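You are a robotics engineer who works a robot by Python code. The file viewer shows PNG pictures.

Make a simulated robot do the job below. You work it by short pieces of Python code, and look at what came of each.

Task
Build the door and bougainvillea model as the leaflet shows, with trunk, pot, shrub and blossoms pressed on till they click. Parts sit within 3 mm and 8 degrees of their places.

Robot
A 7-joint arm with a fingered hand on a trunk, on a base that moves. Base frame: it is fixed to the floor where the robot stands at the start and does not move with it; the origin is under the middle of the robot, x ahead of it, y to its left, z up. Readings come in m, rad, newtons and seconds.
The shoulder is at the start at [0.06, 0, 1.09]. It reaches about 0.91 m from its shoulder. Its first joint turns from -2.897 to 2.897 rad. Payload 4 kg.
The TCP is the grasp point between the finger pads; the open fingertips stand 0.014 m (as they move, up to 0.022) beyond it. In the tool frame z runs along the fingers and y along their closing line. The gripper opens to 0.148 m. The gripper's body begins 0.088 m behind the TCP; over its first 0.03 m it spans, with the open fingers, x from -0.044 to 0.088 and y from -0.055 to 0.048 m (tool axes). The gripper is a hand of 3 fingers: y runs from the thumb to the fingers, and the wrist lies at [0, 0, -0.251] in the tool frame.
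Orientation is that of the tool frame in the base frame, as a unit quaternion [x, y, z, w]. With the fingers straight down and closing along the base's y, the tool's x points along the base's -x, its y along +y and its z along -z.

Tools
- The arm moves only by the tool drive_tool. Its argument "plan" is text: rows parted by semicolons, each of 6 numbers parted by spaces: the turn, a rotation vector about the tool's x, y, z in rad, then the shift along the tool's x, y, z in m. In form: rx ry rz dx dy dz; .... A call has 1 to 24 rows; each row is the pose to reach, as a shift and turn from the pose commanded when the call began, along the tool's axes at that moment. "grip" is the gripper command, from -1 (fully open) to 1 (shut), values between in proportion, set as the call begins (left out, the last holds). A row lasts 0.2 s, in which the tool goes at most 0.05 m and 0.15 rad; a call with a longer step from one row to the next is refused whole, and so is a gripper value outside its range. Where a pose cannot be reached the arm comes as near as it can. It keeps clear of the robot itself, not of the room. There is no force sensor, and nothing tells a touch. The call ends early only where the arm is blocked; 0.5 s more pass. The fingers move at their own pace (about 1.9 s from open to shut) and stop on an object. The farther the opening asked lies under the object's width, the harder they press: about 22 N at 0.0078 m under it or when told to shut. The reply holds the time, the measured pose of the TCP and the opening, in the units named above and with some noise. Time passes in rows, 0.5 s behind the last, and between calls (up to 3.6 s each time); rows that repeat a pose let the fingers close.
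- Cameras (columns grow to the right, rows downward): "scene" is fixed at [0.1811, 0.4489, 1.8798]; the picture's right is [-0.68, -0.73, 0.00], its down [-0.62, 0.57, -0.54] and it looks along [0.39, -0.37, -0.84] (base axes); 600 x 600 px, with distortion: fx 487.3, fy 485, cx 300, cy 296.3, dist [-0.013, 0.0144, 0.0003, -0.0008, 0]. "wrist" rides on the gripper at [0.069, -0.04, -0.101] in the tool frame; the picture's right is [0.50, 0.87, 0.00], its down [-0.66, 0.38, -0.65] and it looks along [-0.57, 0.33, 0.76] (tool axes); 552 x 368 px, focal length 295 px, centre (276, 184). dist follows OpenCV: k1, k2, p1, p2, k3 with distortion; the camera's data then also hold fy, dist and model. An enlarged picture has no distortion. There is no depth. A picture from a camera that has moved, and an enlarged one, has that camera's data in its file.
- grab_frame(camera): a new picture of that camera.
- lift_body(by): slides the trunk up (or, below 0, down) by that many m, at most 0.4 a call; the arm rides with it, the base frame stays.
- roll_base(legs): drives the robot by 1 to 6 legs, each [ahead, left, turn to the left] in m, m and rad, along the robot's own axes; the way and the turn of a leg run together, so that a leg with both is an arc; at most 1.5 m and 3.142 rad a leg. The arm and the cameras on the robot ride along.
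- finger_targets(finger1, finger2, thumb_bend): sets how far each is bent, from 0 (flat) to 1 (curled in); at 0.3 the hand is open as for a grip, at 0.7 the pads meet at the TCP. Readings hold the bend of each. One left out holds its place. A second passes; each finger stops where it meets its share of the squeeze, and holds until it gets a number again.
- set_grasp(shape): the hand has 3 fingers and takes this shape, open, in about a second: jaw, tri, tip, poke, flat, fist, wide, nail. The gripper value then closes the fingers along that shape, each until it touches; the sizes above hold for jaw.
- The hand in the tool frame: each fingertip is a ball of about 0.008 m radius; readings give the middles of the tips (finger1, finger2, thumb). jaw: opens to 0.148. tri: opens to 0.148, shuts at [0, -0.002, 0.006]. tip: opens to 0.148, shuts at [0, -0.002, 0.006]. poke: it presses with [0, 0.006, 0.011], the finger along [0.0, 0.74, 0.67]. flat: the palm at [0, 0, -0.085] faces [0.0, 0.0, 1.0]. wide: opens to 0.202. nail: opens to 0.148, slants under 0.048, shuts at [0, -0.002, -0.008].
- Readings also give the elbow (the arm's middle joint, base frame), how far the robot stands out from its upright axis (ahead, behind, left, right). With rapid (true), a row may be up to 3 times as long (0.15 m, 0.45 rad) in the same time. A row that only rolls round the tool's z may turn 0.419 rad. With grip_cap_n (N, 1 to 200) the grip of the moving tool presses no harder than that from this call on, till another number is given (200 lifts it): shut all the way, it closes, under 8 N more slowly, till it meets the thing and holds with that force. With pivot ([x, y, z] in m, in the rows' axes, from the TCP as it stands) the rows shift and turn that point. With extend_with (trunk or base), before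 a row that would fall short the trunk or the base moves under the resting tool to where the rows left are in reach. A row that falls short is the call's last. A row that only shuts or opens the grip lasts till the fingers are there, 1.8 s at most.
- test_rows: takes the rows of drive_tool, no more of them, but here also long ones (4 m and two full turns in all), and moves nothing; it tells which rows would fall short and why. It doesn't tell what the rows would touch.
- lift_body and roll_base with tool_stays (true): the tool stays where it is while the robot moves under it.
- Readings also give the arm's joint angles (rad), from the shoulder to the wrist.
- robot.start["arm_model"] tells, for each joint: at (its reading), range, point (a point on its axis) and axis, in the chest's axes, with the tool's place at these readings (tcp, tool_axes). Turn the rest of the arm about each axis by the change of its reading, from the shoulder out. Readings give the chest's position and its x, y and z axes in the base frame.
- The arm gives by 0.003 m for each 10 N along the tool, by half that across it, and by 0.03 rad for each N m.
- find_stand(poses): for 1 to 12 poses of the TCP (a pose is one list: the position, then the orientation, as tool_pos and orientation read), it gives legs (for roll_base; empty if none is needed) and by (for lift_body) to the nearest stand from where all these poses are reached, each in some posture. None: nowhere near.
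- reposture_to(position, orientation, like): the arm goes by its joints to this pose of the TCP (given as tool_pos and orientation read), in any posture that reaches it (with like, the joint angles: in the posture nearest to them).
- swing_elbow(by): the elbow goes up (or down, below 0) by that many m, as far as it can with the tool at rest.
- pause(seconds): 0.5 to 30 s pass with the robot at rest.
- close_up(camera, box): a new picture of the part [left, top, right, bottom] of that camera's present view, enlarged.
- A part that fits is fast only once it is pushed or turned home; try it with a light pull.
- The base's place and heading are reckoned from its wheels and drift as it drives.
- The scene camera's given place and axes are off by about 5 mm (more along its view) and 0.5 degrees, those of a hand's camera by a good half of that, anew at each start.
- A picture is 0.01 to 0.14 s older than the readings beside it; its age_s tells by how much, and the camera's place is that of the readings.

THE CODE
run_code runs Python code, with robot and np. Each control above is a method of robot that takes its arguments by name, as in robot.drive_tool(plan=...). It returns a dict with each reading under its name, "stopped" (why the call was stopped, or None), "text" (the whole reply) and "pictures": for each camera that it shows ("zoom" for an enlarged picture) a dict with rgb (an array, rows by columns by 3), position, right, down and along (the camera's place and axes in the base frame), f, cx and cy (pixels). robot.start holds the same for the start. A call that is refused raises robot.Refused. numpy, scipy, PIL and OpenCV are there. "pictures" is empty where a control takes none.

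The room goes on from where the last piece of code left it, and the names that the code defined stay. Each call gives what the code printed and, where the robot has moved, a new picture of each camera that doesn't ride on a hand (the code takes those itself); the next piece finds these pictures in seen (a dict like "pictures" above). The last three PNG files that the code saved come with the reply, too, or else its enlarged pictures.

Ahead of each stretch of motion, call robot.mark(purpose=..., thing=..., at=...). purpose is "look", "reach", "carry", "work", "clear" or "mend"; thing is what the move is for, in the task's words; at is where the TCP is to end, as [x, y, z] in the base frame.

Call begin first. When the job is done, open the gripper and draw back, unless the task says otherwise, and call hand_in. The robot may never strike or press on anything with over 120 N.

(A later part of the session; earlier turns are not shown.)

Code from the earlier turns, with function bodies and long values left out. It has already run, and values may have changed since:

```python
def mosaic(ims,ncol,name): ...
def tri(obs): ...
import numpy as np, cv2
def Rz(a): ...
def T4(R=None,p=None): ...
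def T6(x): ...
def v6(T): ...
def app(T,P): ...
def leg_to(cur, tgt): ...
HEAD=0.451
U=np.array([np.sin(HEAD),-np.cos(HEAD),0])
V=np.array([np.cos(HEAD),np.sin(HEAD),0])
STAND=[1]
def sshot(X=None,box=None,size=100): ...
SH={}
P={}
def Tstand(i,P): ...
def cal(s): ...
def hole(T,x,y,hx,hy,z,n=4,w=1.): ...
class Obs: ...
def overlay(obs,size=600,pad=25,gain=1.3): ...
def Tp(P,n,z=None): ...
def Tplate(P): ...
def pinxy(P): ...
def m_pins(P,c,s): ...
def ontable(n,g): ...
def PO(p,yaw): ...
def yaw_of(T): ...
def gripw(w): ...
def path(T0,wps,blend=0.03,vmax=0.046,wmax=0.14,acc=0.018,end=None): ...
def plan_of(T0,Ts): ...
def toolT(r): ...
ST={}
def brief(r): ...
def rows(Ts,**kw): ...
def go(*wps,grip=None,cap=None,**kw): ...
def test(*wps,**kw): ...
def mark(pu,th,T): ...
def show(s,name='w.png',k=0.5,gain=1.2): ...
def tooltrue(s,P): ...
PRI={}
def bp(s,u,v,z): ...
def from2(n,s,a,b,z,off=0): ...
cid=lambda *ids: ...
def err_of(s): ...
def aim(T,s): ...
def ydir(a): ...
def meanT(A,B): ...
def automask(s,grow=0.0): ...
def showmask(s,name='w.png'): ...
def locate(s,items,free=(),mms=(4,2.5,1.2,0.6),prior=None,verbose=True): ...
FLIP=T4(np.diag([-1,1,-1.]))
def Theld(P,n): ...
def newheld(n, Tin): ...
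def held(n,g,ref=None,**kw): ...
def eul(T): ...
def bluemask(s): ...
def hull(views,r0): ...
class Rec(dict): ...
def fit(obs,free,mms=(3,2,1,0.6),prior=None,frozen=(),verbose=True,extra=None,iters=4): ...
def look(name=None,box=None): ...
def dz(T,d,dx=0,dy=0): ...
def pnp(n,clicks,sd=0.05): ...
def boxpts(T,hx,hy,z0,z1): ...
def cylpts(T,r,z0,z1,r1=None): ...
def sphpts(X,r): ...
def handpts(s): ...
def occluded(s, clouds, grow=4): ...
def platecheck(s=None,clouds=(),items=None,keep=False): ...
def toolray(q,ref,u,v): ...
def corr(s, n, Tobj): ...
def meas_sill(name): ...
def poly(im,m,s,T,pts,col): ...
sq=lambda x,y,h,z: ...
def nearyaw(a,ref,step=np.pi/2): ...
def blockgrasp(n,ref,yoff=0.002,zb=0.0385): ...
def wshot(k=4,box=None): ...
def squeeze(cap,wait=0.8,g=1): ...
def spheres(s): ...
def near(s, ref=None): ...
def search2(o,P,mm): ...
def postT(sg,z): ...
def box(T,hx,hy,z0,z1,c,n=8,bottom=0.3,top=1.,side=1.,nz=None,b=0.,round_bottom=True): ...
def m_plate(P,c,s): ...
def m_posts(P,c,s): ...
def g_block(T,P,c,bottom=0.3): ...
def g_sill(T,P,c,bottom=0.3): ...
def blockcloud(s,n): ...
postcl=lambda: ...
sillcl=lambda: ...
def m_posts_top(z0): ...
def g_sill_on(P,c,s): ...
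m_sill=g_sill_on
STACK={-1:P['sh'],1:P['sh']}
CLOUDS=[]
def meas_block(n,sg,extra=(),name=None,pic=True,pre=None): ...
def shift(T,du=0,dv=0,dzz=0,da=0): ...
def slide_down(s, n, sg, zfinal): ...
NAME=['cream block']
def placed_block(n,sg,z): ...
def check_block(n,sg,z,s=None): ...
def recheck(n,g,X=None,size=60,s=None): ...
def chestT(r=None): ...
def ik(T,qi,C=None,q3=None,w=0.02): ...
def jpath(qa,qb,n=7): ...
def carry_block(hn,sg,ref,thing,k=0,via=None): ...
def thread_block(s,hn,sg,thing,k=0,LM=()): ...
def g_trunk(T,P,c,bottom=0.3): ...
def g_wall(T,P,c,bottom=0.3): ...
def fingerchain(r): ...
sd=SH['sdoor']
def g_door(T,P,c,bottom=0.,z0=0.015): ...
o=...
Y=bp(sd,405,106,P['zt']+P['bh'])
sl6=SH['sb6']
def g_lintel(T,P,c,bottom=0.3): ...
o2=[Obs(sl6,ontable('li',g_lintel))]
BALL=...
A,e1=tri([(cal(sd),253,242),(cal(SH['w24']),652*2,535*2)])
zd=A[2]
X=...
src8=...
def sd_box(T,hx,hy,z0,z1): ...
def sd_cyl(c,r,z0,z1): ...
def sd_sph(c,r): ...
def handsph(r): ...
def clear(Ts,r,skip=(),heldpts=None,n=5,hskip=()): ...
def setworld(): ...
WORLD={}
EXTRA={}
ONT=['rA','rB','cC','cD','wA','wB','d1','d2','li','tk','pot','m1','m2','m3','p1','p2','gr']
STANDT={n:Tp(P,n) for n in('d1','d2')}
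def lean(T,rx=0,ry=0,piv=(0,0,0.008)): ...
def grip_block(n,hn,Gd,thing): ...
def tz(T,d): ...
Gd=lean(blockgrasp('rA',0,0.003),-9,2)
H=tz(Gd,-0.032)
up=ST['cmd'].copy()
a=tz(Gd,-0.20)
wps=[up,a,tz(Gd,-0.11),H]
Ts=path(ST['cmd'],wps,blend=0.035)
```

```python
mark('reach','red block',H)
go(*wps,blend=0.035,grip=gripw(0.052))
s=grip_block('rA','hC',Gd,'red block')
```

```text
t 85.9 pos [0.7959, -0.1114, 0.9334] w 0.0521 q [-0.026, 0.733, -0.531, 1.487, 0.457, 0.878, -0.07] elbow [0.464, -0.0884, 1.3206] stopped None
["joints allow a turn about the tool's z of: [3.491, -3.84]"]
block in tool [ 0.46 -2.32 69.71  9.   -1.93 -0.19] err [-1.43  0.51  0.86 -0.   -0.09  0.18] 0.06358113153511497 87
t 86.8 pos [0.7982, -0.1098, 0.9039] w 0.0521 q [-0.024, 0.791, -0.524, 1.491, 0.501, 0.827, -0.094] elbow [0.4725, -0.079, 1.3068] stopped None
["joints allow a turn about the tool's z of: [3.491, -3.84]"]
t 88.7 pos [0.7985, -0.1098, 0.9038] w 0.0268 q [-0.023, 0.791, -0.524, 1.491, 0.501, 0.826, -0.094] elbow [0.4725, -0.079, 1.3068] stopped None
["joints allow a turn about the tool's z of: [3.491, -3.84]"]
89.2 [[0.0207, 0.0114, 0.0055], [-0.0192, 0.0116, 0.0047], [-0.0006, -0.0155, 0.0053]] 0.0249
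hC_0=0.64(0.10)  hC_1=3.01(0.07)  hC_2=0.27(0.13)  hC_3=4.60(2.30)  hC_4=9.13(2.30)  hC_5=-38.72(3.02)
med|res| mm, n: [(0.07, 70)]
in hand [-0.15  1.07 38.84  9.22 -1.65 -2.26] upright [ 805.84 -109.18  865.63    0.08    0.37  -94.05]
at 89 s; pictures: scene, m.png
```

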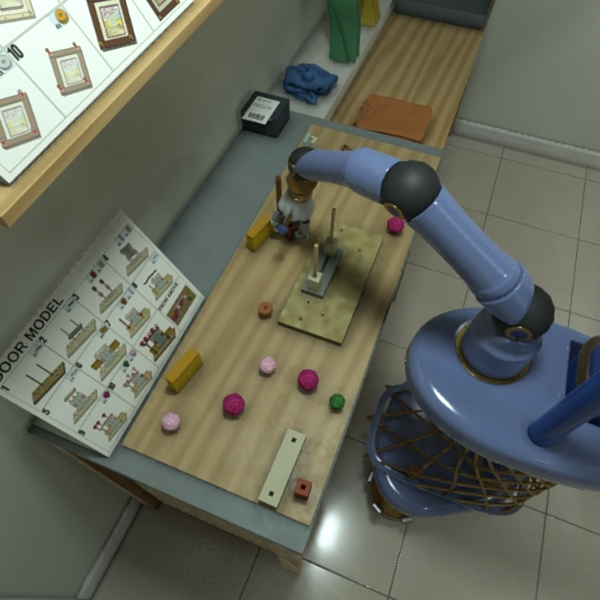

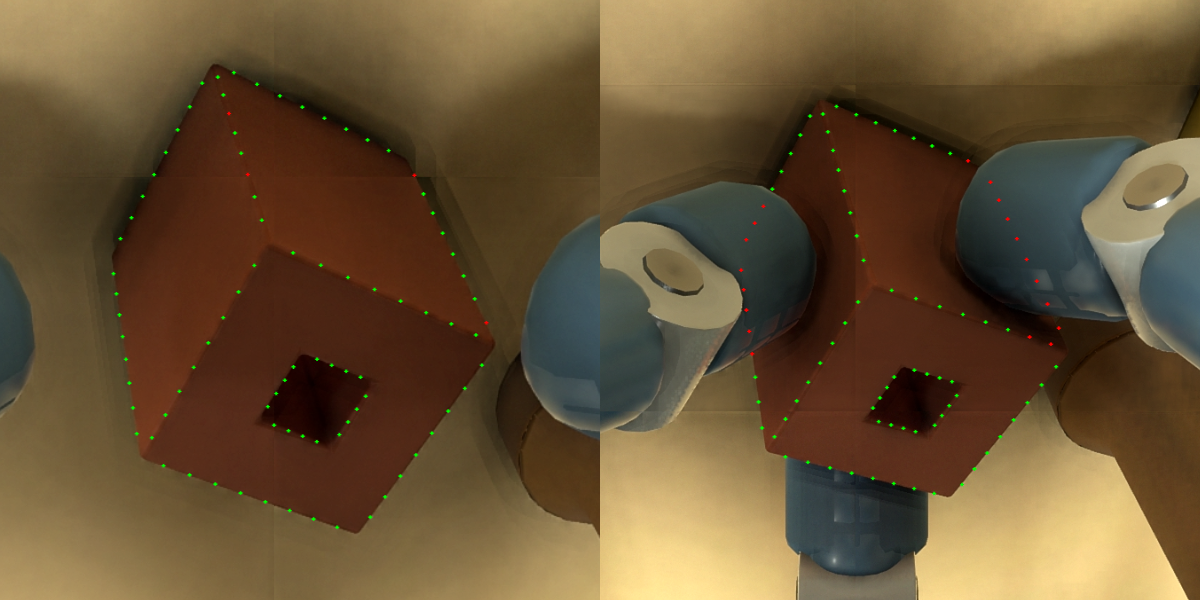

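```python
ONT.remove('rA');setworld()
def heldbox(hn,hx,hy,z0,z1):
    g=np.array([[a,b,c] for a in np.linspace(-hx,hx,max(3,int(hx/0.004))) for b in np.linspace(-hy,hy,3) for c in np.linspace(z0,z1,max(3,int((z1-z0)/0.008)))]);return app(Theld(P,hn),g)
def rnow(): return np.hypot(*np.array(ST['r']['fingertips'])[:,:2].T)
def safe_go(wps,r=None,heldpts=None,margin=4,skip=(),hskip=('table',),grip=None,cap=None,**kw):
    Ts=path(ST['cmd'],wps,**kw);cl=clear([ST['cmd']]+Ts,rnow() if r is None else r,skip=skip,heldpts=heldpts,hskip=hskip,n=4);print('clear',[(a,b,c,float(d)) for a,b,c,d in cl])
    if cl[0][0]<margin: raise RuntimeError('too close')
    k=int(np.ceil(len(Ts)/24));tx=robot.test_rows(plan=plan_of(ST['cmd'],Ts[::-1][::k][::-1]))['text']
    if 'every row is in reach' not in tx: print(tx);raise RuntimeError('reach')
    return go(*wps,grip=grip,cap=cap,**kw)
def carry_block(hn,sg,ref,thing,k=0,via=None):
    Tg=postT(sg,P['ph']+0.007)@T4(Rz(k*np.pi/2));c=Tg@np.linalg.inv(Theld(P,hn))@np.linalg.inv(ref)
    mark('carry',thing,c);a=ST['cmd'].copy();top=dz(c,0.016)
    mid=meanT(a,c);mid[:3,3]=0.75*a[:3,3]+0.25*c[:3,3];mid[2,3]=top[2,3]
    safe_go([tz(a,-0.04)]+(via or [mid])+[top,c],heldpts=heldbox(hn,0.014,0.014,0,0.043),blend=0.05,end=0.006,acc=0.015);print(ST['r']['fingertips'])
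E0=T6(np.array([-0.0008,0.0005,-0.0005,0,0,0]))
carry_block('hC',1,E0,'red block')
LM=[ontable('cC',g_block),ontable('wA',g_wall)]
s=meas_block('hC',1,LM)
```

```text
clear [(6.5, 'postR', 'held', 1.0), (10.1, 'wA', 'f1m', 0.0), (18.1, 'table', 'thd', 0.0), (24.4, 'tk', 'palm', 0.0)]
t 91.7 pos [0.6714, -0.1289, 1.1065] w 0.0251 q [-0.089, 0.173, -0.524, 1.724, 0.192, 1.138, -0.436] elbow [0.319, -0.155, 1.4185] stopped None
["joints allow a turn about the tool's z of: [4.189, -2.618]"]
[[0.02, 0.0118, 0.005], [-0.0192, 0.0116, 0.0047], [-0.0006, -0.0155, 0.0053]]
wrist only [ 0.09  0.78  8.84  0.73  0.26 -0.68] 
both [-0.18  0.36  8.43  0.87  0.15 -0.77] in hand [ 0.03  1.86 38.7   8.18 -1.54 -1.86] err [-0.71  0.39 -1.71  0.16 -0.04  0.38] [(0.28, 32), (0.06, 18), (0.11, 27), (0.1, 9), (0.09, 88), (0.08, 57), (0.05, 70), (0.06, 64)]
at 92 s; pictures: scene, m.png
```

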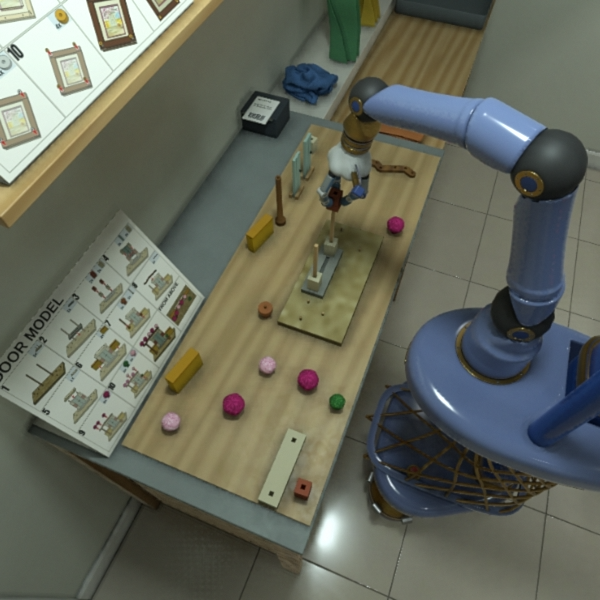

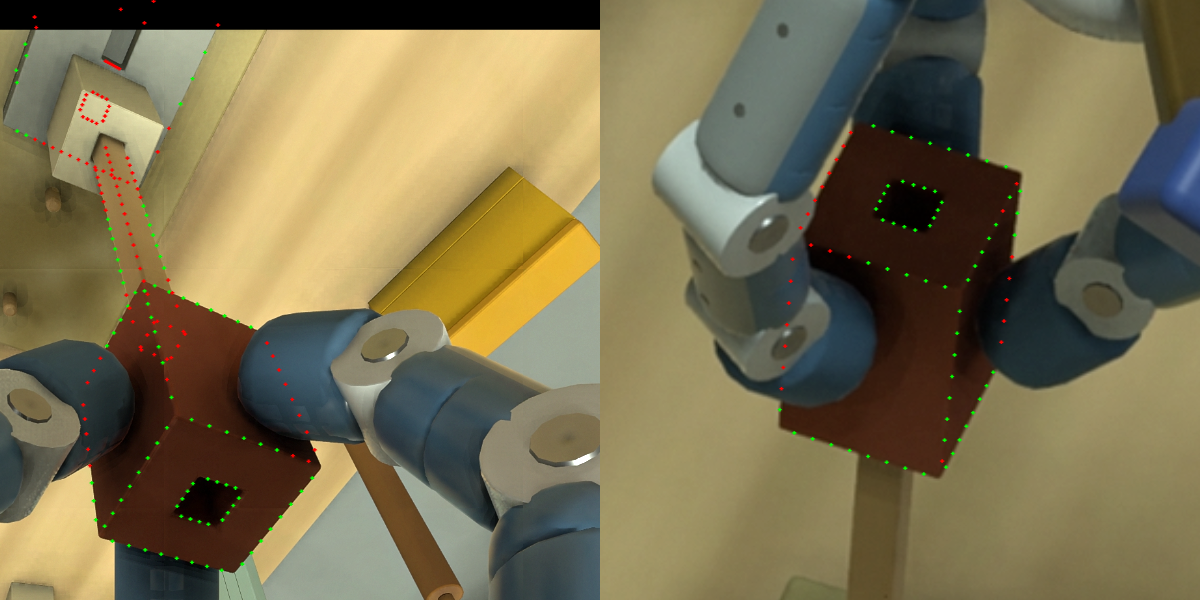

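```python
def meas_block(n,sg,extra=(),name=None,pic=True):
    hp=['%s_%d'%(n,k) for k in range(6)]
    s=look(name);q=sshot(postT(sg,P['ph']-0.0)[:3,3],size=90)
    oh=Obs(near(s),held(n,g_block,bottom=1.));fit([oh],hp,mms=(3,1.5,0.6),verbose=False)
    cl=[blockcloud(s,n)];st=[boxpts(postT(g,0),P['bw'],P['bw'],P['sh'],STACK[g]) for g in(-1,1) if STACK[g]>0.02]+CLOUDS
    so=occluded(s,cl+CLOUDS,8);so1=occluded(s,cl+[boxpts(postT(g,0),0.004,0.004,STACK[g],P['ph']) for g in(-1,1)]+CLOUDS,5);so2=occluded(s,cl+postcl()+st,8);so3=occluded(s,cl+postcl()+st+sillcl(),8)
    o=[Obs(so3,m_plate),Obs(so,m_posts_top((STACK[-1],STACK[1]))),Obs(so3,m_pins),Obs(so2,m_sill)]+[Obs(so3,f) for f in extra]
    fit(o,cid(s['id']),mms=(3,1.5,0.8),prior=PRI,verbose=False)
    a=eul(np.linalg.inv(postT(sg,P['ph']))@tooltrue(s,P)@Theld(P,n))
    os_=Obs(near(q,s),held(n,g_block,ref=s,bottom=1.))
    fit(o+[oh,os_],cid(s['id'])+hp,mms=(0.8,0.5),prior=PRI,verbose=False)
    s['off']=np.linalg.inv(postT(sg,P['ph']))@tooltrue(s,P)@Theld(P,n)
    print('wrist only',a[:3],'both',eul(s['off']),'\n  in hand',eul(Theld(P,n)@FLIP),'err',eul(err_of(s)),[(round(float(np.median(np.abs(x.res(P)/x.ppm[x.ok]))),2),int(x.ok.sum())) for x in o+[oh,os_] if x.ok.any()])
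    if pic: mosaic([overlay([oh]+o[1:2]+o[3:4]),overlay([os_],pad=60)],2,'m.png')
    return s
NAME[0]='red block'
s=thread_block(s,'hC',1,'red block',LM=LM)
```

```text
t 92.6 pos [0.6718, -0.1285, 1.1004] w 0.0265 q [-0.084, 0.187, -0.52, 1.73, 0.195, 1.129, -0.454] elbow [0.3201, -0.1535, 1.4156] stopped None
["joints allow a turn about the tool's z of: [4.189, -2.618]"]
wrist only [0.71 0.68 1.45] both [ 0.4   0.21  1.04 -0.39 -0.06  0.04] 
  in hand [-0.01  1.37 38.39  8.89 -1.59 -1.82] err [-1.1   0.71 -0.22 -0.17 -0.03  0.29] [(0.29, 31), (0.11, 36), (0.09, 26), (0.14, 9), (0.06, 88), (0.08, 53), (0.05, 70), (0.06, 63)]
t 93.5 pos [0.6704, -0.1277, 1.0955] w 0.0258 q [-0.086, 0.187, -0.518, 1.742, 0.195, 1.119, -0.454] elbow [0.3201, -0.1535, 1.4156] stopped None
["joints allow a turn about the tool's z of: [4.189, -2.618]"]
wrist only [-0.05  0.34 -2.13] both [-0.23 -0.06 -2.07  0.34 -0.47 -0.75] 
  in hand [-0.29  1.59 38.35  8.07 -2.1  -1.1 ] err [-0.56  0.54 -0.81 -0.09  0.02  0.31] [(0.16, 30), (0.07, 30), (0.15, 25), (0.06, 12), (0.06, 88), (0.1, 51), (0.05, 69), (0.08, 63)]
IN
at 94 s; pictures: scene, m.png
```

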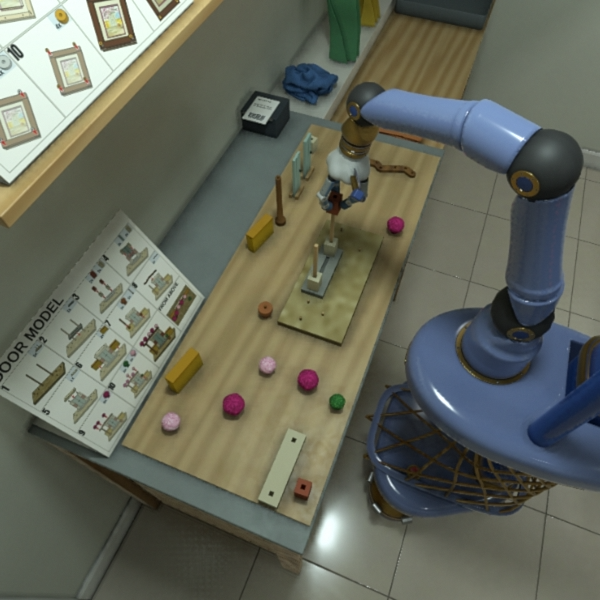

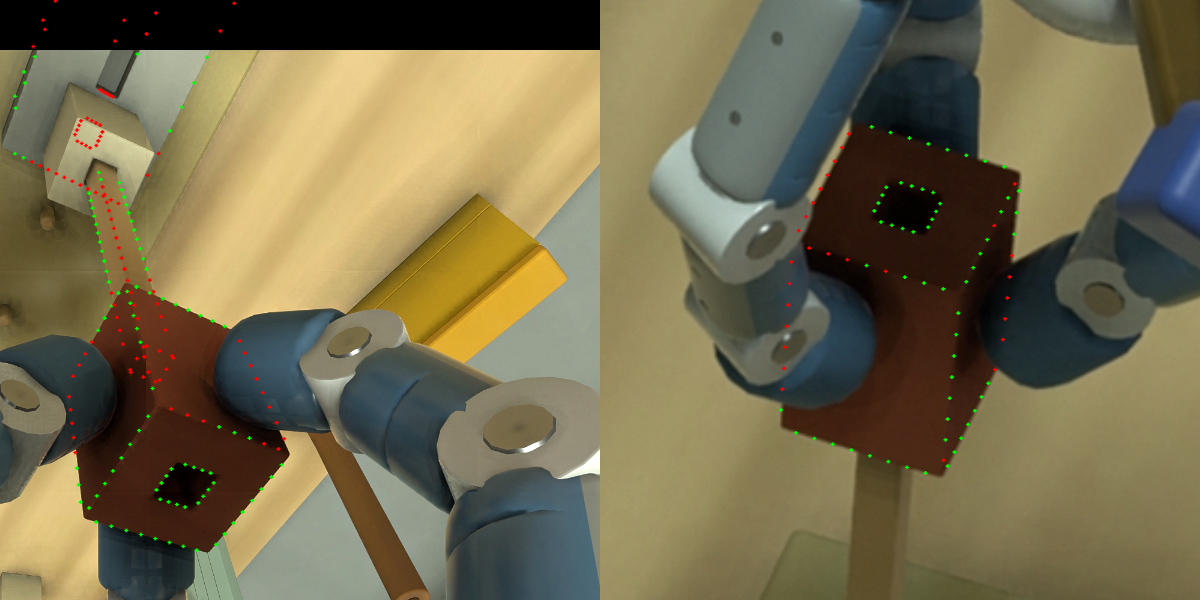

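```python
e=slide_down(s,'hC',1,STACK[1])
mark('clear','red block',dz(e,0.115))
rows([e],grip=gripw(0.056))
s=look();o1=check_block('rA',1,STACK[1],s);setworld();o2=recheck('rB',g_block)
Gd=blockgrasp('rB',HEAD,0.003);H=tz(Gd,-0.032)
print(clear([H,Gd],0.036));mosaic([overlay(o1),overlay(o2)],2,'m.png')
```

```text
t 95.5 pos [0.6715, -0.129, 0.9852] w 0.0259 q [-0.072, 0.332, -0.529, 1.932, 0.349, 0.834, -0.621] elbow [0.3632, -0.132, 1.3983] stopped None
["joints allow a turn about the tool's z of: [4.189, -2.618]"]
left to slide 0.0011999999999999997
t 96.9 pos [0.6716, -0.1289, 0.985] w 0.0586 q [-0.072, 0.333, -0.529, 1.932, 0.349, 0.833, -0.621] elbow [0.3632, -0.132, 1.3983] stopped None
["joints allow a turn about the tool's z of: [4.189, -2.618]"]
rApx=0.02(0.27)  rApy=0.21(0.09)  rApa=-12.03(4.94)  rApz=60.03(0.34)
med|res| mm, n: [(0.11, 44)]
yaw deg -0.6895353400487544
rB moved [ 0.0165  0.0083 -2.0452] res 0.07619562421505184 88
[(8.2, 'li', 'f2d', np.float64(1.0)), (8.5, 'rB', 'f1d', np.float64(0.62)), (20.0, 'table', 'f1d', np.float64(1.0)), (121.1, 'gr', 'f2m', np.float64(1.0)), (140.1, 'm2', 'f2p', np.float64(1.0))]
at 97 s; pictures: scene, m.png
```

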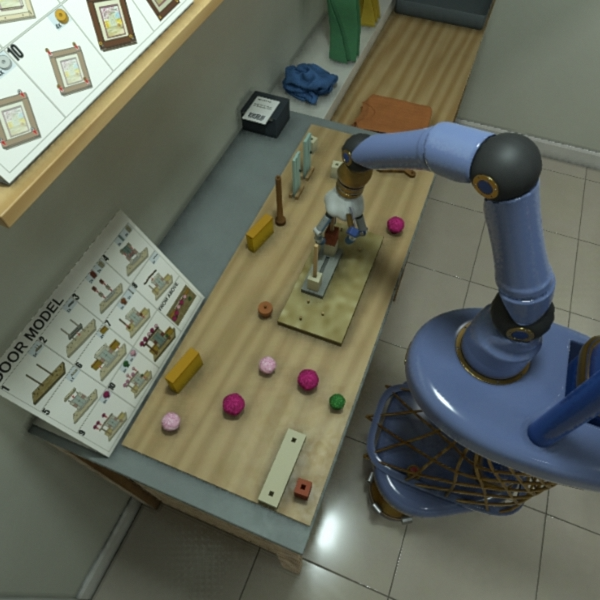

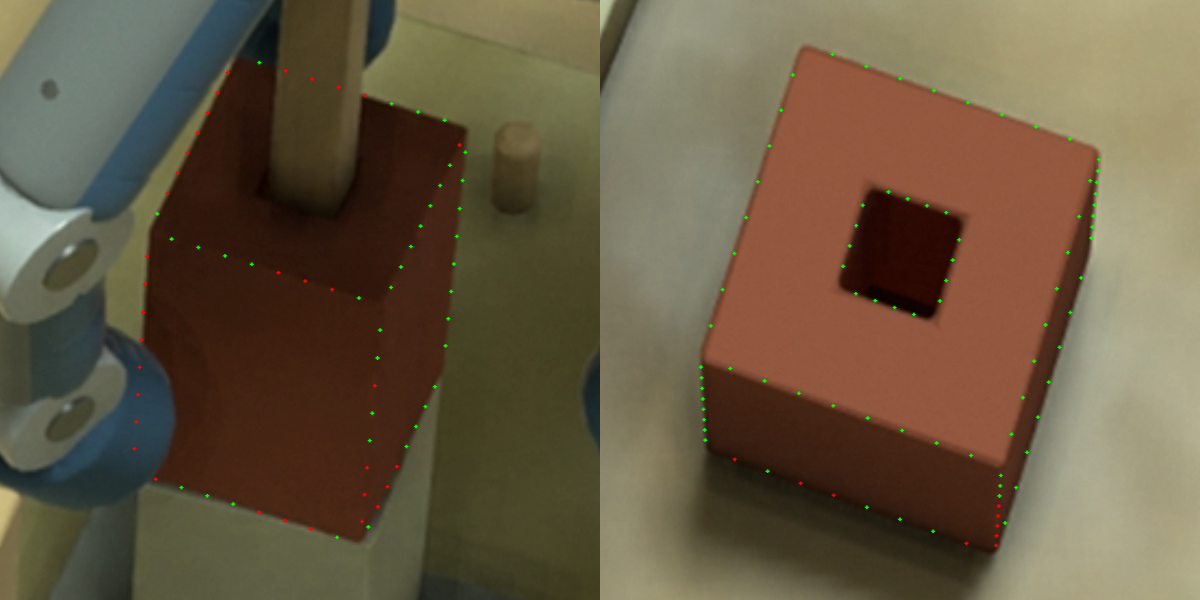

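```python
up=ST['cmd'].copy();up[2,3]=1.108
a=PO([0.60,0.03,1.11],HEAD);b=dz(H,0.09,0.03,-0.03)
mark('reach','red block',H)
safe_go([up,a,b,H],blend=0.06,grip=gripw(0.056))
s=grip_block('rB','hD',Gd,'red block')
```

```text
clear [(8.7, 'stackR', 'f1d', 0.0), (9.0, 'postR', 'palm', 0.0), (16.7, 'rB', 'f2d', 1.0), (29.3, 'postL', 'f2d', 0.34)]
t 101.0 pos [0.3102, 0.3119, 0.9332] w 0.0583 q [-1.03, 0.599, -0.094, 1.611, 0.07, 0.935, 0.878] elbow [0.2582, 0.0356, 1.3469] stopped None
["joints allow a turn about the tool's z of: [2.793, -4.712]"]
block in tool [ 0.85  0.89 68.24 -0.2  -0.18 -0.34] err [-1.06  2.34  2.26  0.2   0.18  0.34] 0.07708327988525128 88
t 102.5 pos [0.3074, 0.311, 0.9057] w 0.0583 q [-1.038, 0.642, -0.091, 1.634, 0.065, 0.869, 0.88] elbow [0.2538, 0.0452, 1.3373] stopped None
["joints allow a turn about the tool's z of: [2.793, -4.712]"]
t 104.6 pos [0.3074, 0.311, 0.9055] w 0.0255 q [-1.038, 0.642, -0.091, 1.634, 0.065, 0.869, 0.88] elbow [0.2538, 0.0452, 1.3373] stopped None
["joints allow a turn about the tool's z of: [2.793, -4.712]"]
105.1 [[0.0181, 0.0098, 0.0064], [-0.0205, 0.0098, 0.0059], [0.0, -0.0174, 0.0047]] 0.0253
hD_0=-0.06(0.10)  hD_1=-0.21(0.06)  hD_2=0.93(0.14)  hD_3=24.08(2.21)  hD_4=-6.69(2.29)  hD_5=-6.73(3.06)
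med|res| mm, n: [(0.05, 67)]
in hand [-0.3   1.87 39.49  1.38 -0.38 -0.39] upright [309.57 311.63 865.84  -1.35   0.19 -61.3 ]
at 105 s; pictures: scene, m.png
```

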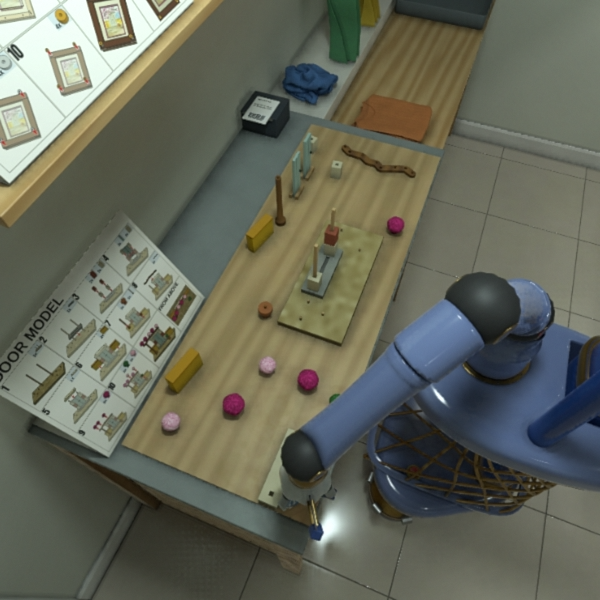

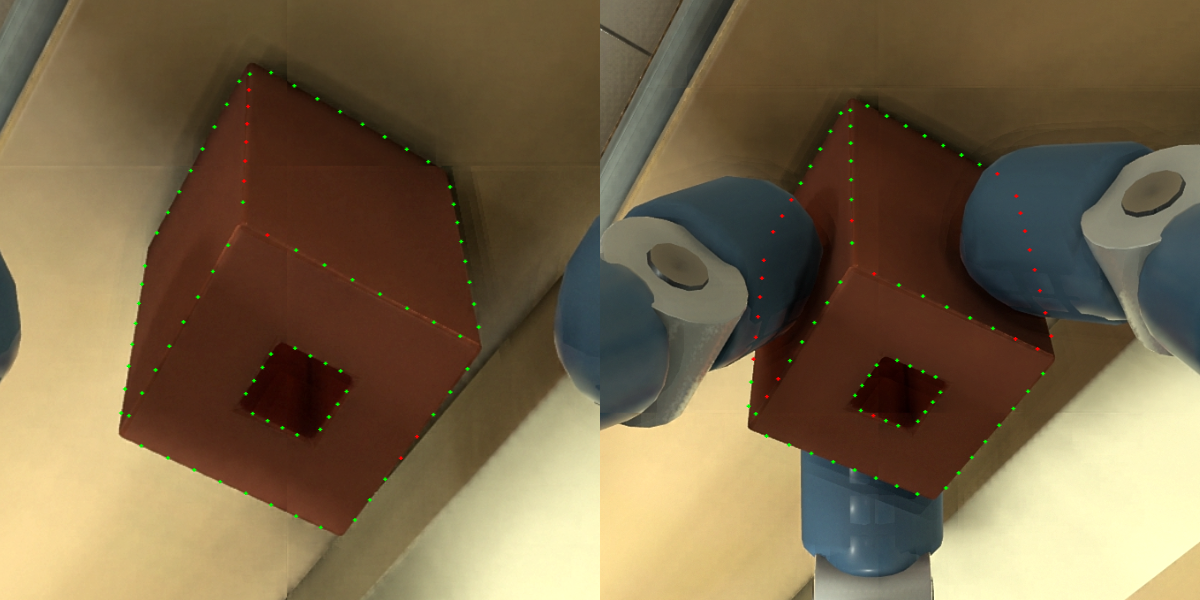

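```python
oo=platecheck(None,clouds=[boxpts(postT(g,0),0.014,0.014,0,STACK[g]) for g in(-1,1)]+sillcl(),items=(m_plate,m_posts))
ONT.remove('rB');setworld()
a=ST['cmd'].copy()
carry_block('hD',-1,E0,'red block',via=[PO([0.42,0.19,1.06],HEAD),PO([0.56,0.04,1.125],HEAD)])
s=meas_block('hD',-1,LM)
s=thread_block(s,'hD',-1,'red block',LM=LM)
```

```text
plate shift (plate axes) [-0.26 -0.07  0.    0.    0.   -0.04] [0.12, 0.08, 0.14, 0.01]
clear [(6.5, 'postL', 'held', 1.0), (17.7, 'li', 'f2d', 0.0), (22.2, 'table', 'thd', 0.0), (83.4, 'postR', 'f2d', 1.0)]
t 108.5 pos [0.6268, -0.0241, 1.1067] w 0.0239 q [-0.363, 0.215, -0.513, 1.665, 0.12, 1.271, -0.154] elbow [0.3168, -0.1223, 1.4122] stopped None
["joints allow a turn about the tool's z of: [4.014, -2.967]"]
[[0.0194, 0.0111, 0.0062], [-0.0192, 0.0107, 0.0058], [-0.0001, -0.0163, 0.0046]]
wrist only [0.2  2.39 6.73] both [ 0.2   2.43  6.35 -0.83 -0.   -0.32] 
  in hand [-0.31  3.12 39.7   2.1  -0.41 -0.2 ] err [-0.99  1.74 -0.01  0.11  0.02  0.13] [(0.44, 23), (0.07, 80), (0.13, 10), (0.07, 70), (0.09, 88), (0.08, 37), (0.05, 69), (0.05, 52)]
t 109.4 pos [0.624, -0.0264, 1.1032] w 0.0239 q [-0.37, 0.19, -0.511, 1.705, 0.108, 1.234, -0.154] elbow [0.3104, -0.1256, 1.4121] stopped None
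["joints allow a turn about the tool's z of: [4.014, -2.967]"]
wrist only [ 0.34 -0.75  2.97] both [ 0.42 -0.59  2.49 -0.23  0.25 -0.11] 
  in hand [-0.36  3.16 39.9   2.49  0.01  0.09] err [-1.25  1.01 -0.51 -0.05 -0.16 -0.05] [(0.32, 23), (0.09, 83), (0.13, 10), (0.06, 70), (0.09, 88), (0.08, 36), (0.07, 69), (0.08, 56)]
t 110.4 pos [0.6236, -0.0264, 1.0984] w 0.0239 q [-0.372, 0.19, -0.51, 1.719, 0.108, 1.218, -0.154] elbow [0.3104, -0.1256, 1.4121] stopped None
["joints allow a turn about the tool's z of: [4.014, -2.967]"]
wrist only [-0.3  -0.34 -1.72] both [-0.21 -0.24 -2.34  0.83  0.11 -0.03] 
  in hand [-0.37  3.8  39.92  1.47 -0.09  0.01] err [-0.96  0.16 -0.75 -0.1  -0.19 -0.05] [(0.41, 22), (0.09, 82), (0.12, 10), (0.05, 69), (0.08, 88), (0.07, 37), (0.06, 70), (0.09, 56)]
IN
at 110 s; pictures: scene, m.png
```

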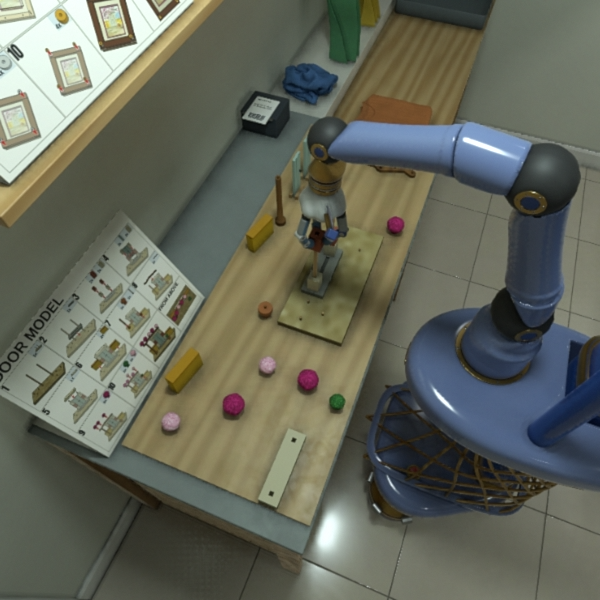

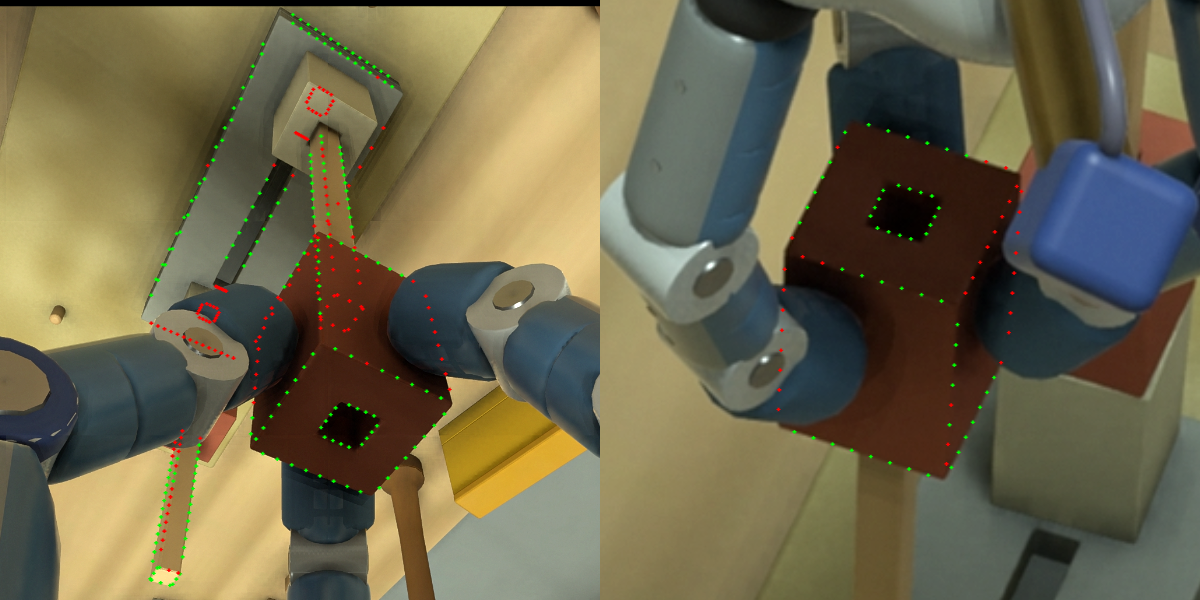

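```python
e=slide_down(s,'hD',-1,STACK[-1])
mark('clear','red block',dz(e,0.12))
rows([e],grip=gripw(0.056))
s=look();o1=check_block('rB',-1,STACK[-1],s);setworld()
up=ST['cmd'].copy();up[2,3]=1.11;go(up,end=0.02)
def base_to(u,v=0.0685,stand=None):
    # world pose of the base from the readings and the stand's correction
    r=ST['r'];C0=chestT(r);Tw=Tstand(STAND[0],P)@C0;cur=[Tw[0,3],Tw[1,3],float(np.arctan2(Tw[1,0],Tw[0,0]))];t=u*U+v*V
    leg=leg_to(cur,[t[0],t[1],HEAD]);print('base at',np.array(cur[:2])@U[:2],np.array(cur[:2])@V[:2],cur[2],'leg',leg)
    if abs(leg[2])<0.012: leg[2]=0.
    r=robot.roll_base(legs=[leg]);brief(r);C1=chestT(r);D=C1@np.linalg.inv(C0)
    a=float(np.arctan2(D[1,0],D[0,0]));D2=T4(Rz(a),C1[:3,3]-Rz(a)@C0[:3,3]);D2[2,3]=0
    ST['cmd']=D2@ST['cmd'];ST['r']=r;old=STAND[0];STAND[0]=stand
    for k in 'xya': P['st%d%s'%(stand,k)]=P['st%d%s'%(old,k)]
    print('read vs cmd',eul(np.linalg.inv(ST['cmd'])@toolT(r)),r['robot x, y, heading'])
mark('reach','door leaf',dz(up,0,*(0.365*U)[:2]))
base_to(0.63,0.069,2)
s=look();show(s);mosaic([overlay(o1)],1,'m.png')
```

```text
t 112.5 pos [0.624, -0.0258, 0.9871] w 0.0241 q [-0.323, 0.332, -0.468, 1.908, 0.194, 0.92, -0.227] elbow [0.3497, -0.0959, 1.3986] stopped None
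["joints allow a turn about the tool's z of: [4.014, -2.967]"]
left to slide 0.0011999999999999997
t 113.9 pos [0.624, -0.0257, 0.9871] w 0.0552 q [-0.323, 0.332, -0.468, 1.908, 0.194, 0.92, -0.227] elbow [0.3497, -0.0959, 1.3986] stopped None
["joints allow a turn about the tool's z of: [4.014, -2.967]"]
rBpx=0.03(0.26)  rBpy=-0.12(0.10)  rBpa=4.18(5.23)  rBpz=59.20(0.39)
med|res| mm, n: [(0.05, 35)]
yaw deg 0.23935269480643845
t 115.5 pos [0.6243, -0.0262, 1.1089] w 0.0557 q [-0.342, 0.194, -0.48, 1.677, 0.101, 1.269, -0.147] elbow [0.313, -0.1286, 1.4148] stopped None
["joints allow a turn about the tool's z of: [4.014, -2.967]"]
base at 0.26684525155975775 0.06943386580055584 0.45161669543015304 leg [-0.0005458437236922454, -0.3631546031493337, -0.0006166954301530247]
t 118.1 pos [0.7846, -0.3559, 1.11] w 0.0557 q [-0.342, 0.194, -0.48, 1.677, 0.101, 1.269, -0.147] elbow [0.4703, -0.4573, 1.4108] stopped None
read vs cmd [-0.38 -0.79 -0.02 -0.15 -0.12 -0.09] [0.3385, -0.5424, 0.453]
at 118 s; pictures: scene, w.png, m.png
```

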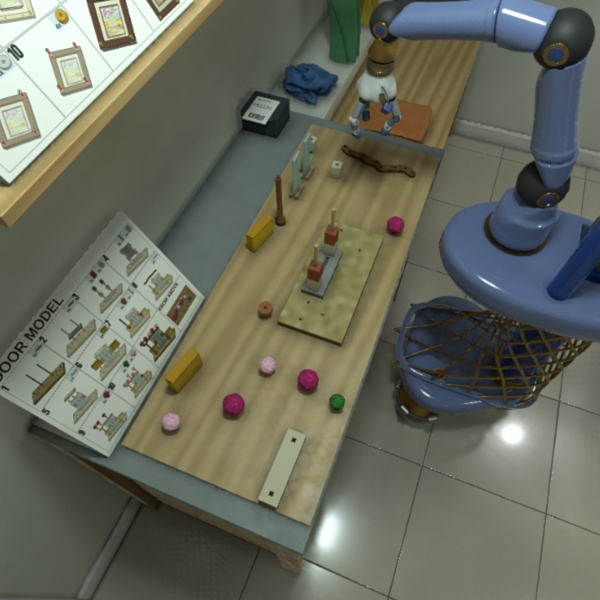

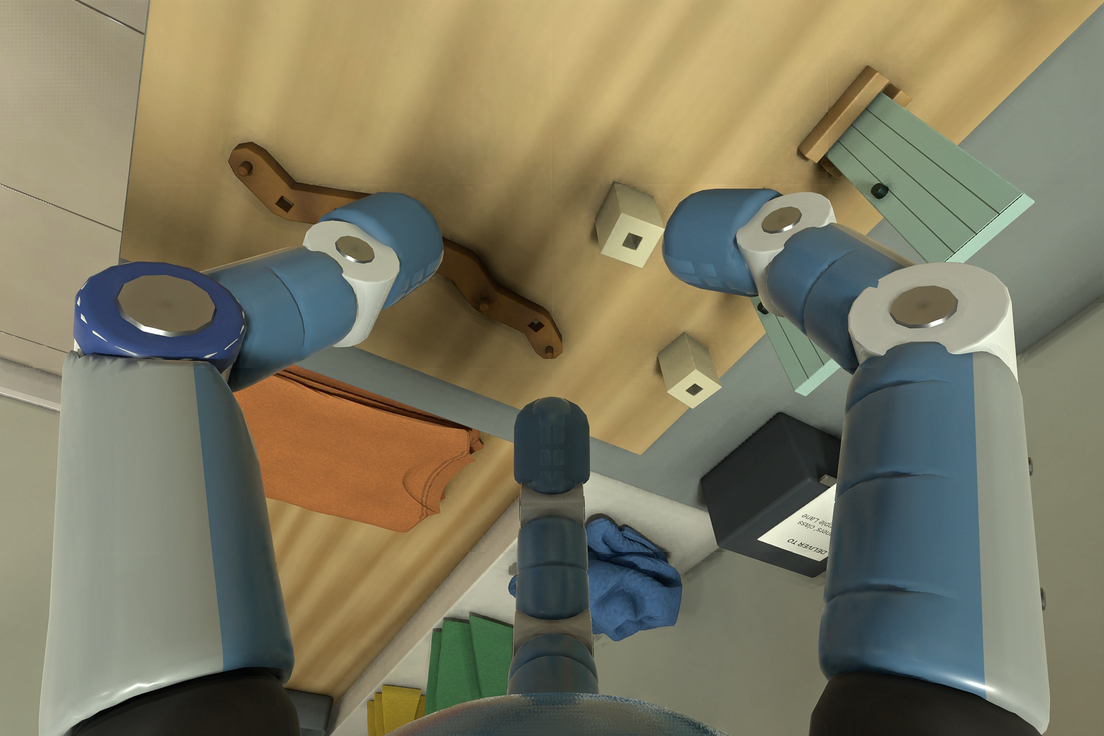

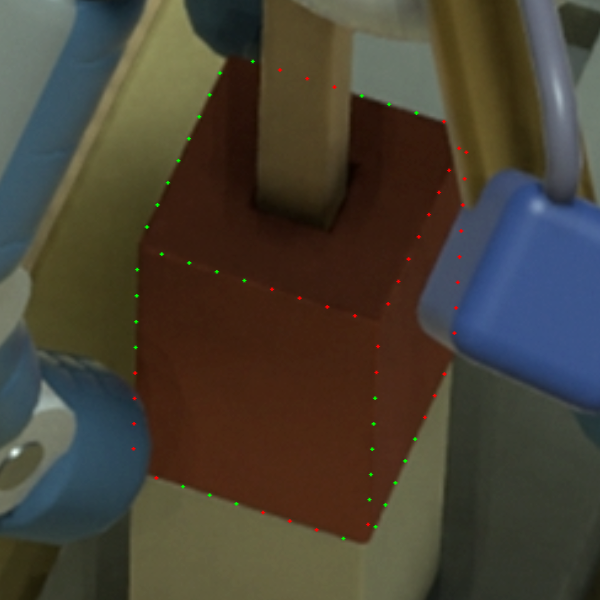

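```python
src9=r'''
def TS(): return Tstand(STAND[0],P)
def rows(Ts,**kw):
    for i in range(0,len(Ts),24):
        part=Ts[i:i+24];r=robot.drive_tool(plan=plan_of(ST['cmd'],part),**kw);ST['cmd']=part[-1].copy();ST['r']=r
        e=v6(np.linalg.inv(ST['cmd'])@TS()@toolT(r));brief(r)
        if r['stopped'] or np.linalg.norm(e[:3])>0.012: print('DEVIATION',e);raise RuntimeError('stopped')
    return r
def brief(r):
    print('t',r['t'],'pos',r['tool_pos'],'w',r['width'],'q',r['joint angles'],'chest z',r['chest position'][2],'stopped',r['stopped'])
    ex=[l for l in r['text'].split('\n') if not any(l.startswith(k) for k in ('t:','tool_pos','orientation','width','shape','bend','fingertips','joint angles','elbow','trunk travel','robot x','stands out','chest','joints allow'))]
    if ex: print(ex)
def mark(pu,th,T):
    p=T[:3,3] if np.ndim(T)==2 else np.asarray(T);robot.mark(purpose=pu,thing=th,at=[round(float(x),4) for x in app(np.linalg.inv(TS()),p)])
def base_to(u,v=0.069,stand=None):
    r=ST['r'];C0=chestT(r);S_=TS();Tw=S_@C0;cur=[Tw[0,3],Tw[1,3],float(np.arctan2(Tw[1,0],Tw[0,0]))];t=u*U+v*V
    leg=leg_to(cur,[t[0],t[1],HEAD if abs(cur[2]-HEAD)>0.012 else cur[2]]);print('base at',np.array(cur[:2])@U[:2],np.array(cur[:2])@V[:2],cur[2],'leg',leg)
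    r=robot.roll_base(legs=[leg]);brief(r);C1=chestT(r);D=C1@np.linalg.inv(C0)
    a=float(np.arctan2(D[1,0],D[0,0]));D2=T4(Rz(a),C1[:3,3]-Rz(a)@C0[:3,3]);D2[2,3]=0
    ST['cmd']=S_@D2@np.linalg.inv(S_)@ST['cmd'];ST['r']=r;old=STAND[0];STAND[0]=stand
    for k in 'xya': P['st%d%s'%(stand,k)]=P['st%d%s'%(old,k)]
    print('read vs cmd',eul(np.linalg.inv(ST['cmd'])@TS()@toolT(r)),r['robot x, y, heading'])
def reloc(s,obs,mms=(8,5,3,1.5,0.8),free=()):
    S_=TS();sp=['st%d%s'%(STAND[0],k) for k in 'xya'];pr=dict(PRI);pr.update({k:(P[k],0.008) for k in sp})
    fit(obs,sp,mms=mms[:-2],prior=pr,verbose=False);fit(obs,sp+cid(s['id'])+list(free),mms=mms[-2:],prior=pr)
    D=TS()@np.linalg.inv(S_);ST['cmd']=D@ST['cmd'];s['cmd']=D@s['cmd'];Tw=TS()@chestT();print('base u,v',Tw[:3,3]@U,Tw[:3,3]@V,'err',eul(err_of(s)))
'''
exec(src9)
o=[Obs(s,ontable('cC',g_block)),Obs(s,ontable('d1',g_door))]
reloc(s,o)
X=bp(s,695*2,390*2,P['zt']+P['bh']);print(X,P['cDx'],P['cDy']);Y=bp(s,721*2,387*2,P['zt']+P['bh']);P['cDx'],P['cDy']=X[:2];P['cDa']=float(np.arctan2(*(Y-X)[[1,0]]))+np.pi/4
qd=SH['sd2']=sshot(box=[260,125,345,210])
o2=[Obs(s,ontable('cD',g_block))];fit(o2,['cDx','cDy','cDa'],mms=(3,1.5,0.8))
o3=[Obs(s,ontable('d1',g_door)),Obs(s,ontable('d2',g_door)),Obs(qd,ontable('d1',g_door)),Obs(qd,ontable('d2',g_door))]
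fit(o3,['d1x','d1y','d1a','d2x','d2y','d2a','dhx','dhy','dh'],mms=(1.2,0.7),frozen=[x for x in globals().get('o_doors',[])])
mosaic([overlay(o+o2+o3[1:2],size=900),overlay(o3[2:],size=900,pad=60)],2,'m.png');SH['wS2']=s
```

```text
st2x=-1.53(1.00)  st2y=4.40(0.87)  st2a=-3.37(2.04)  cw54_0=0.04(0.80)  cw54_1=-0.03(0.80)  cw54_2=1.15(0.14)  cw54_3=0.22(1.46)  cw54_4=-4.54(0.58)  cw54_5=0.10(1.93)
med|res| mm, n: [(0.06, 77), (0.03, 44)]
base u,v 0.6300717183732228 0.06940312648334439 err [-0.32 -0.61  1.16 -0.16 -0.19 -0.18]
[ 1.0151 -0.383   0.9072] 1.0134501858204437 -0.3840796965314671
cDx=1014.60(0.06)  cDy=-383.24(0.04)  cDa=1838.01(4.48)
med|res| mm, n: [(0.07, 88)]
d1x=913.28(0.04)  d1y=-228.22(0.02)  d1a=-1143.17(2.41)  d2x=947.01(0.07)  d2y=-300.40(0.06)  d2a=-1137.94(2.67)  dhx=19.84(0.02)  dhy=3.69(0.03)  dh=135.94(0.07)
med|res| mm, n: [(0.03, 44), (0.09, 8), (0.1, 67), (0.13, 67)]
at 118 s; pictures: m.png
```

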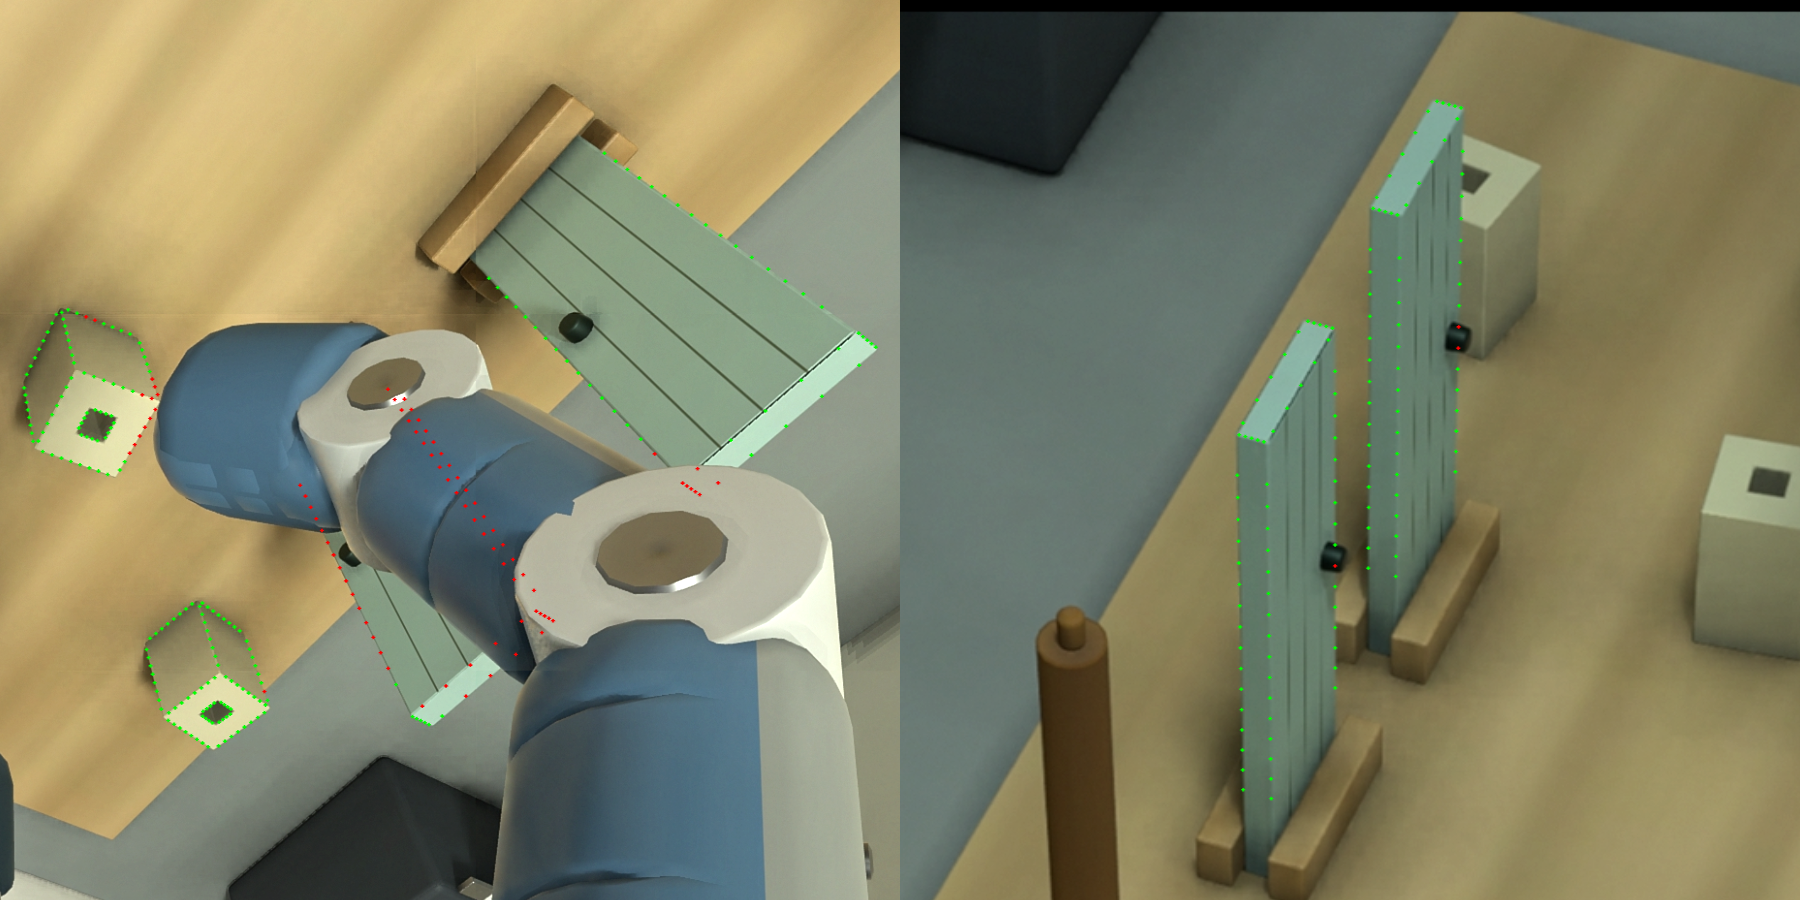

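```python
Xk,e_=tri([(cal(s),879*2,191*2),(cal(SH['sdoor']),301,304)]);print('knob',app(np.linalg.inv(Tp(P,'d1')),Xk)*1000,e_)
STANDT={n:Tp(P,n) for n in('d1','d2')};setworld()
ya=P['d1a']+np.pi/2
Gd=PO(np.array([P['d1x'],P['d1y'],P['zt']+P['dh']-0.016])+0.004*ydir(ya)+0.002*U,ya);H=dz(Gd,0.045)
print(clear([H,Gd],0.036))
mark('reach','door leaf',H)
safe_go([dz(H,0.035,-0.01,-0.006),H],blend=0.04)
s=look();qd=sshot(np.array([P['d1x'],P['d1y'],0.95]),size=90)
o=locate(s,[('d1',ontable('d1',g_door)),('d2',ontable('d2',g_door)),('cC',ontable('cC',g_block))]);print(eul(np.linalg.inv(tooltrue(s,P))@Tp(P,'d1')@FLIP),eul(err_of(s)))
show(s);mosaic([overlay(o[:1]),qd],2,'m.png')
```

```text
knob [13.2573 -5.8689 74.8005] [0.22, 0.22]
[(11.2, 'd1', 'f1d', np.float64(0.55)), (15.8, 'd2', 'f2m', np.float64(1.0)), (57.7, 'tk', 'cam', np.float64(1.0)), (89.9, 'd1stand', 'f1d', np.float64(1.0)), (91.2, 'd2stand', 'f2d', np.float64(1.0))]
clear [(19.8, 'd1', 'f1d', 1.0), (26.7, 'd2', 'f2d', 1.0), (64.5, 'tk', 'f1m', 1.0), (134.8, 'd1stand', 'f1d', 1.0)]
t 119.9 pos [0.9167, -0.2332, 1.0288] w 0.0557 q [-0.209, 0.834, -0.377, 0.92, 0.278, 1.428, -0.07] chest z 1.0895 stopped None
cw55_0=-0.08(0.07)  cw55_1=0.41(0.05)  cw55_2=-0.34(0.10)  cw55_3=-0.36(0.45)  cw55_4=-0.39(0.60)  cw55_5=-2.45(0.59)
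med|res| mm, n: [(0.07, 66), (0.13, 68), (0.05, 20)]
[  2.13  -1.91 164.16   0.15  -0.01   0.26] [-0.14 -2.55  0.78 -0.15  0.01 -0.26]
at 120 s; pictures: scene, w.png, m.png
```

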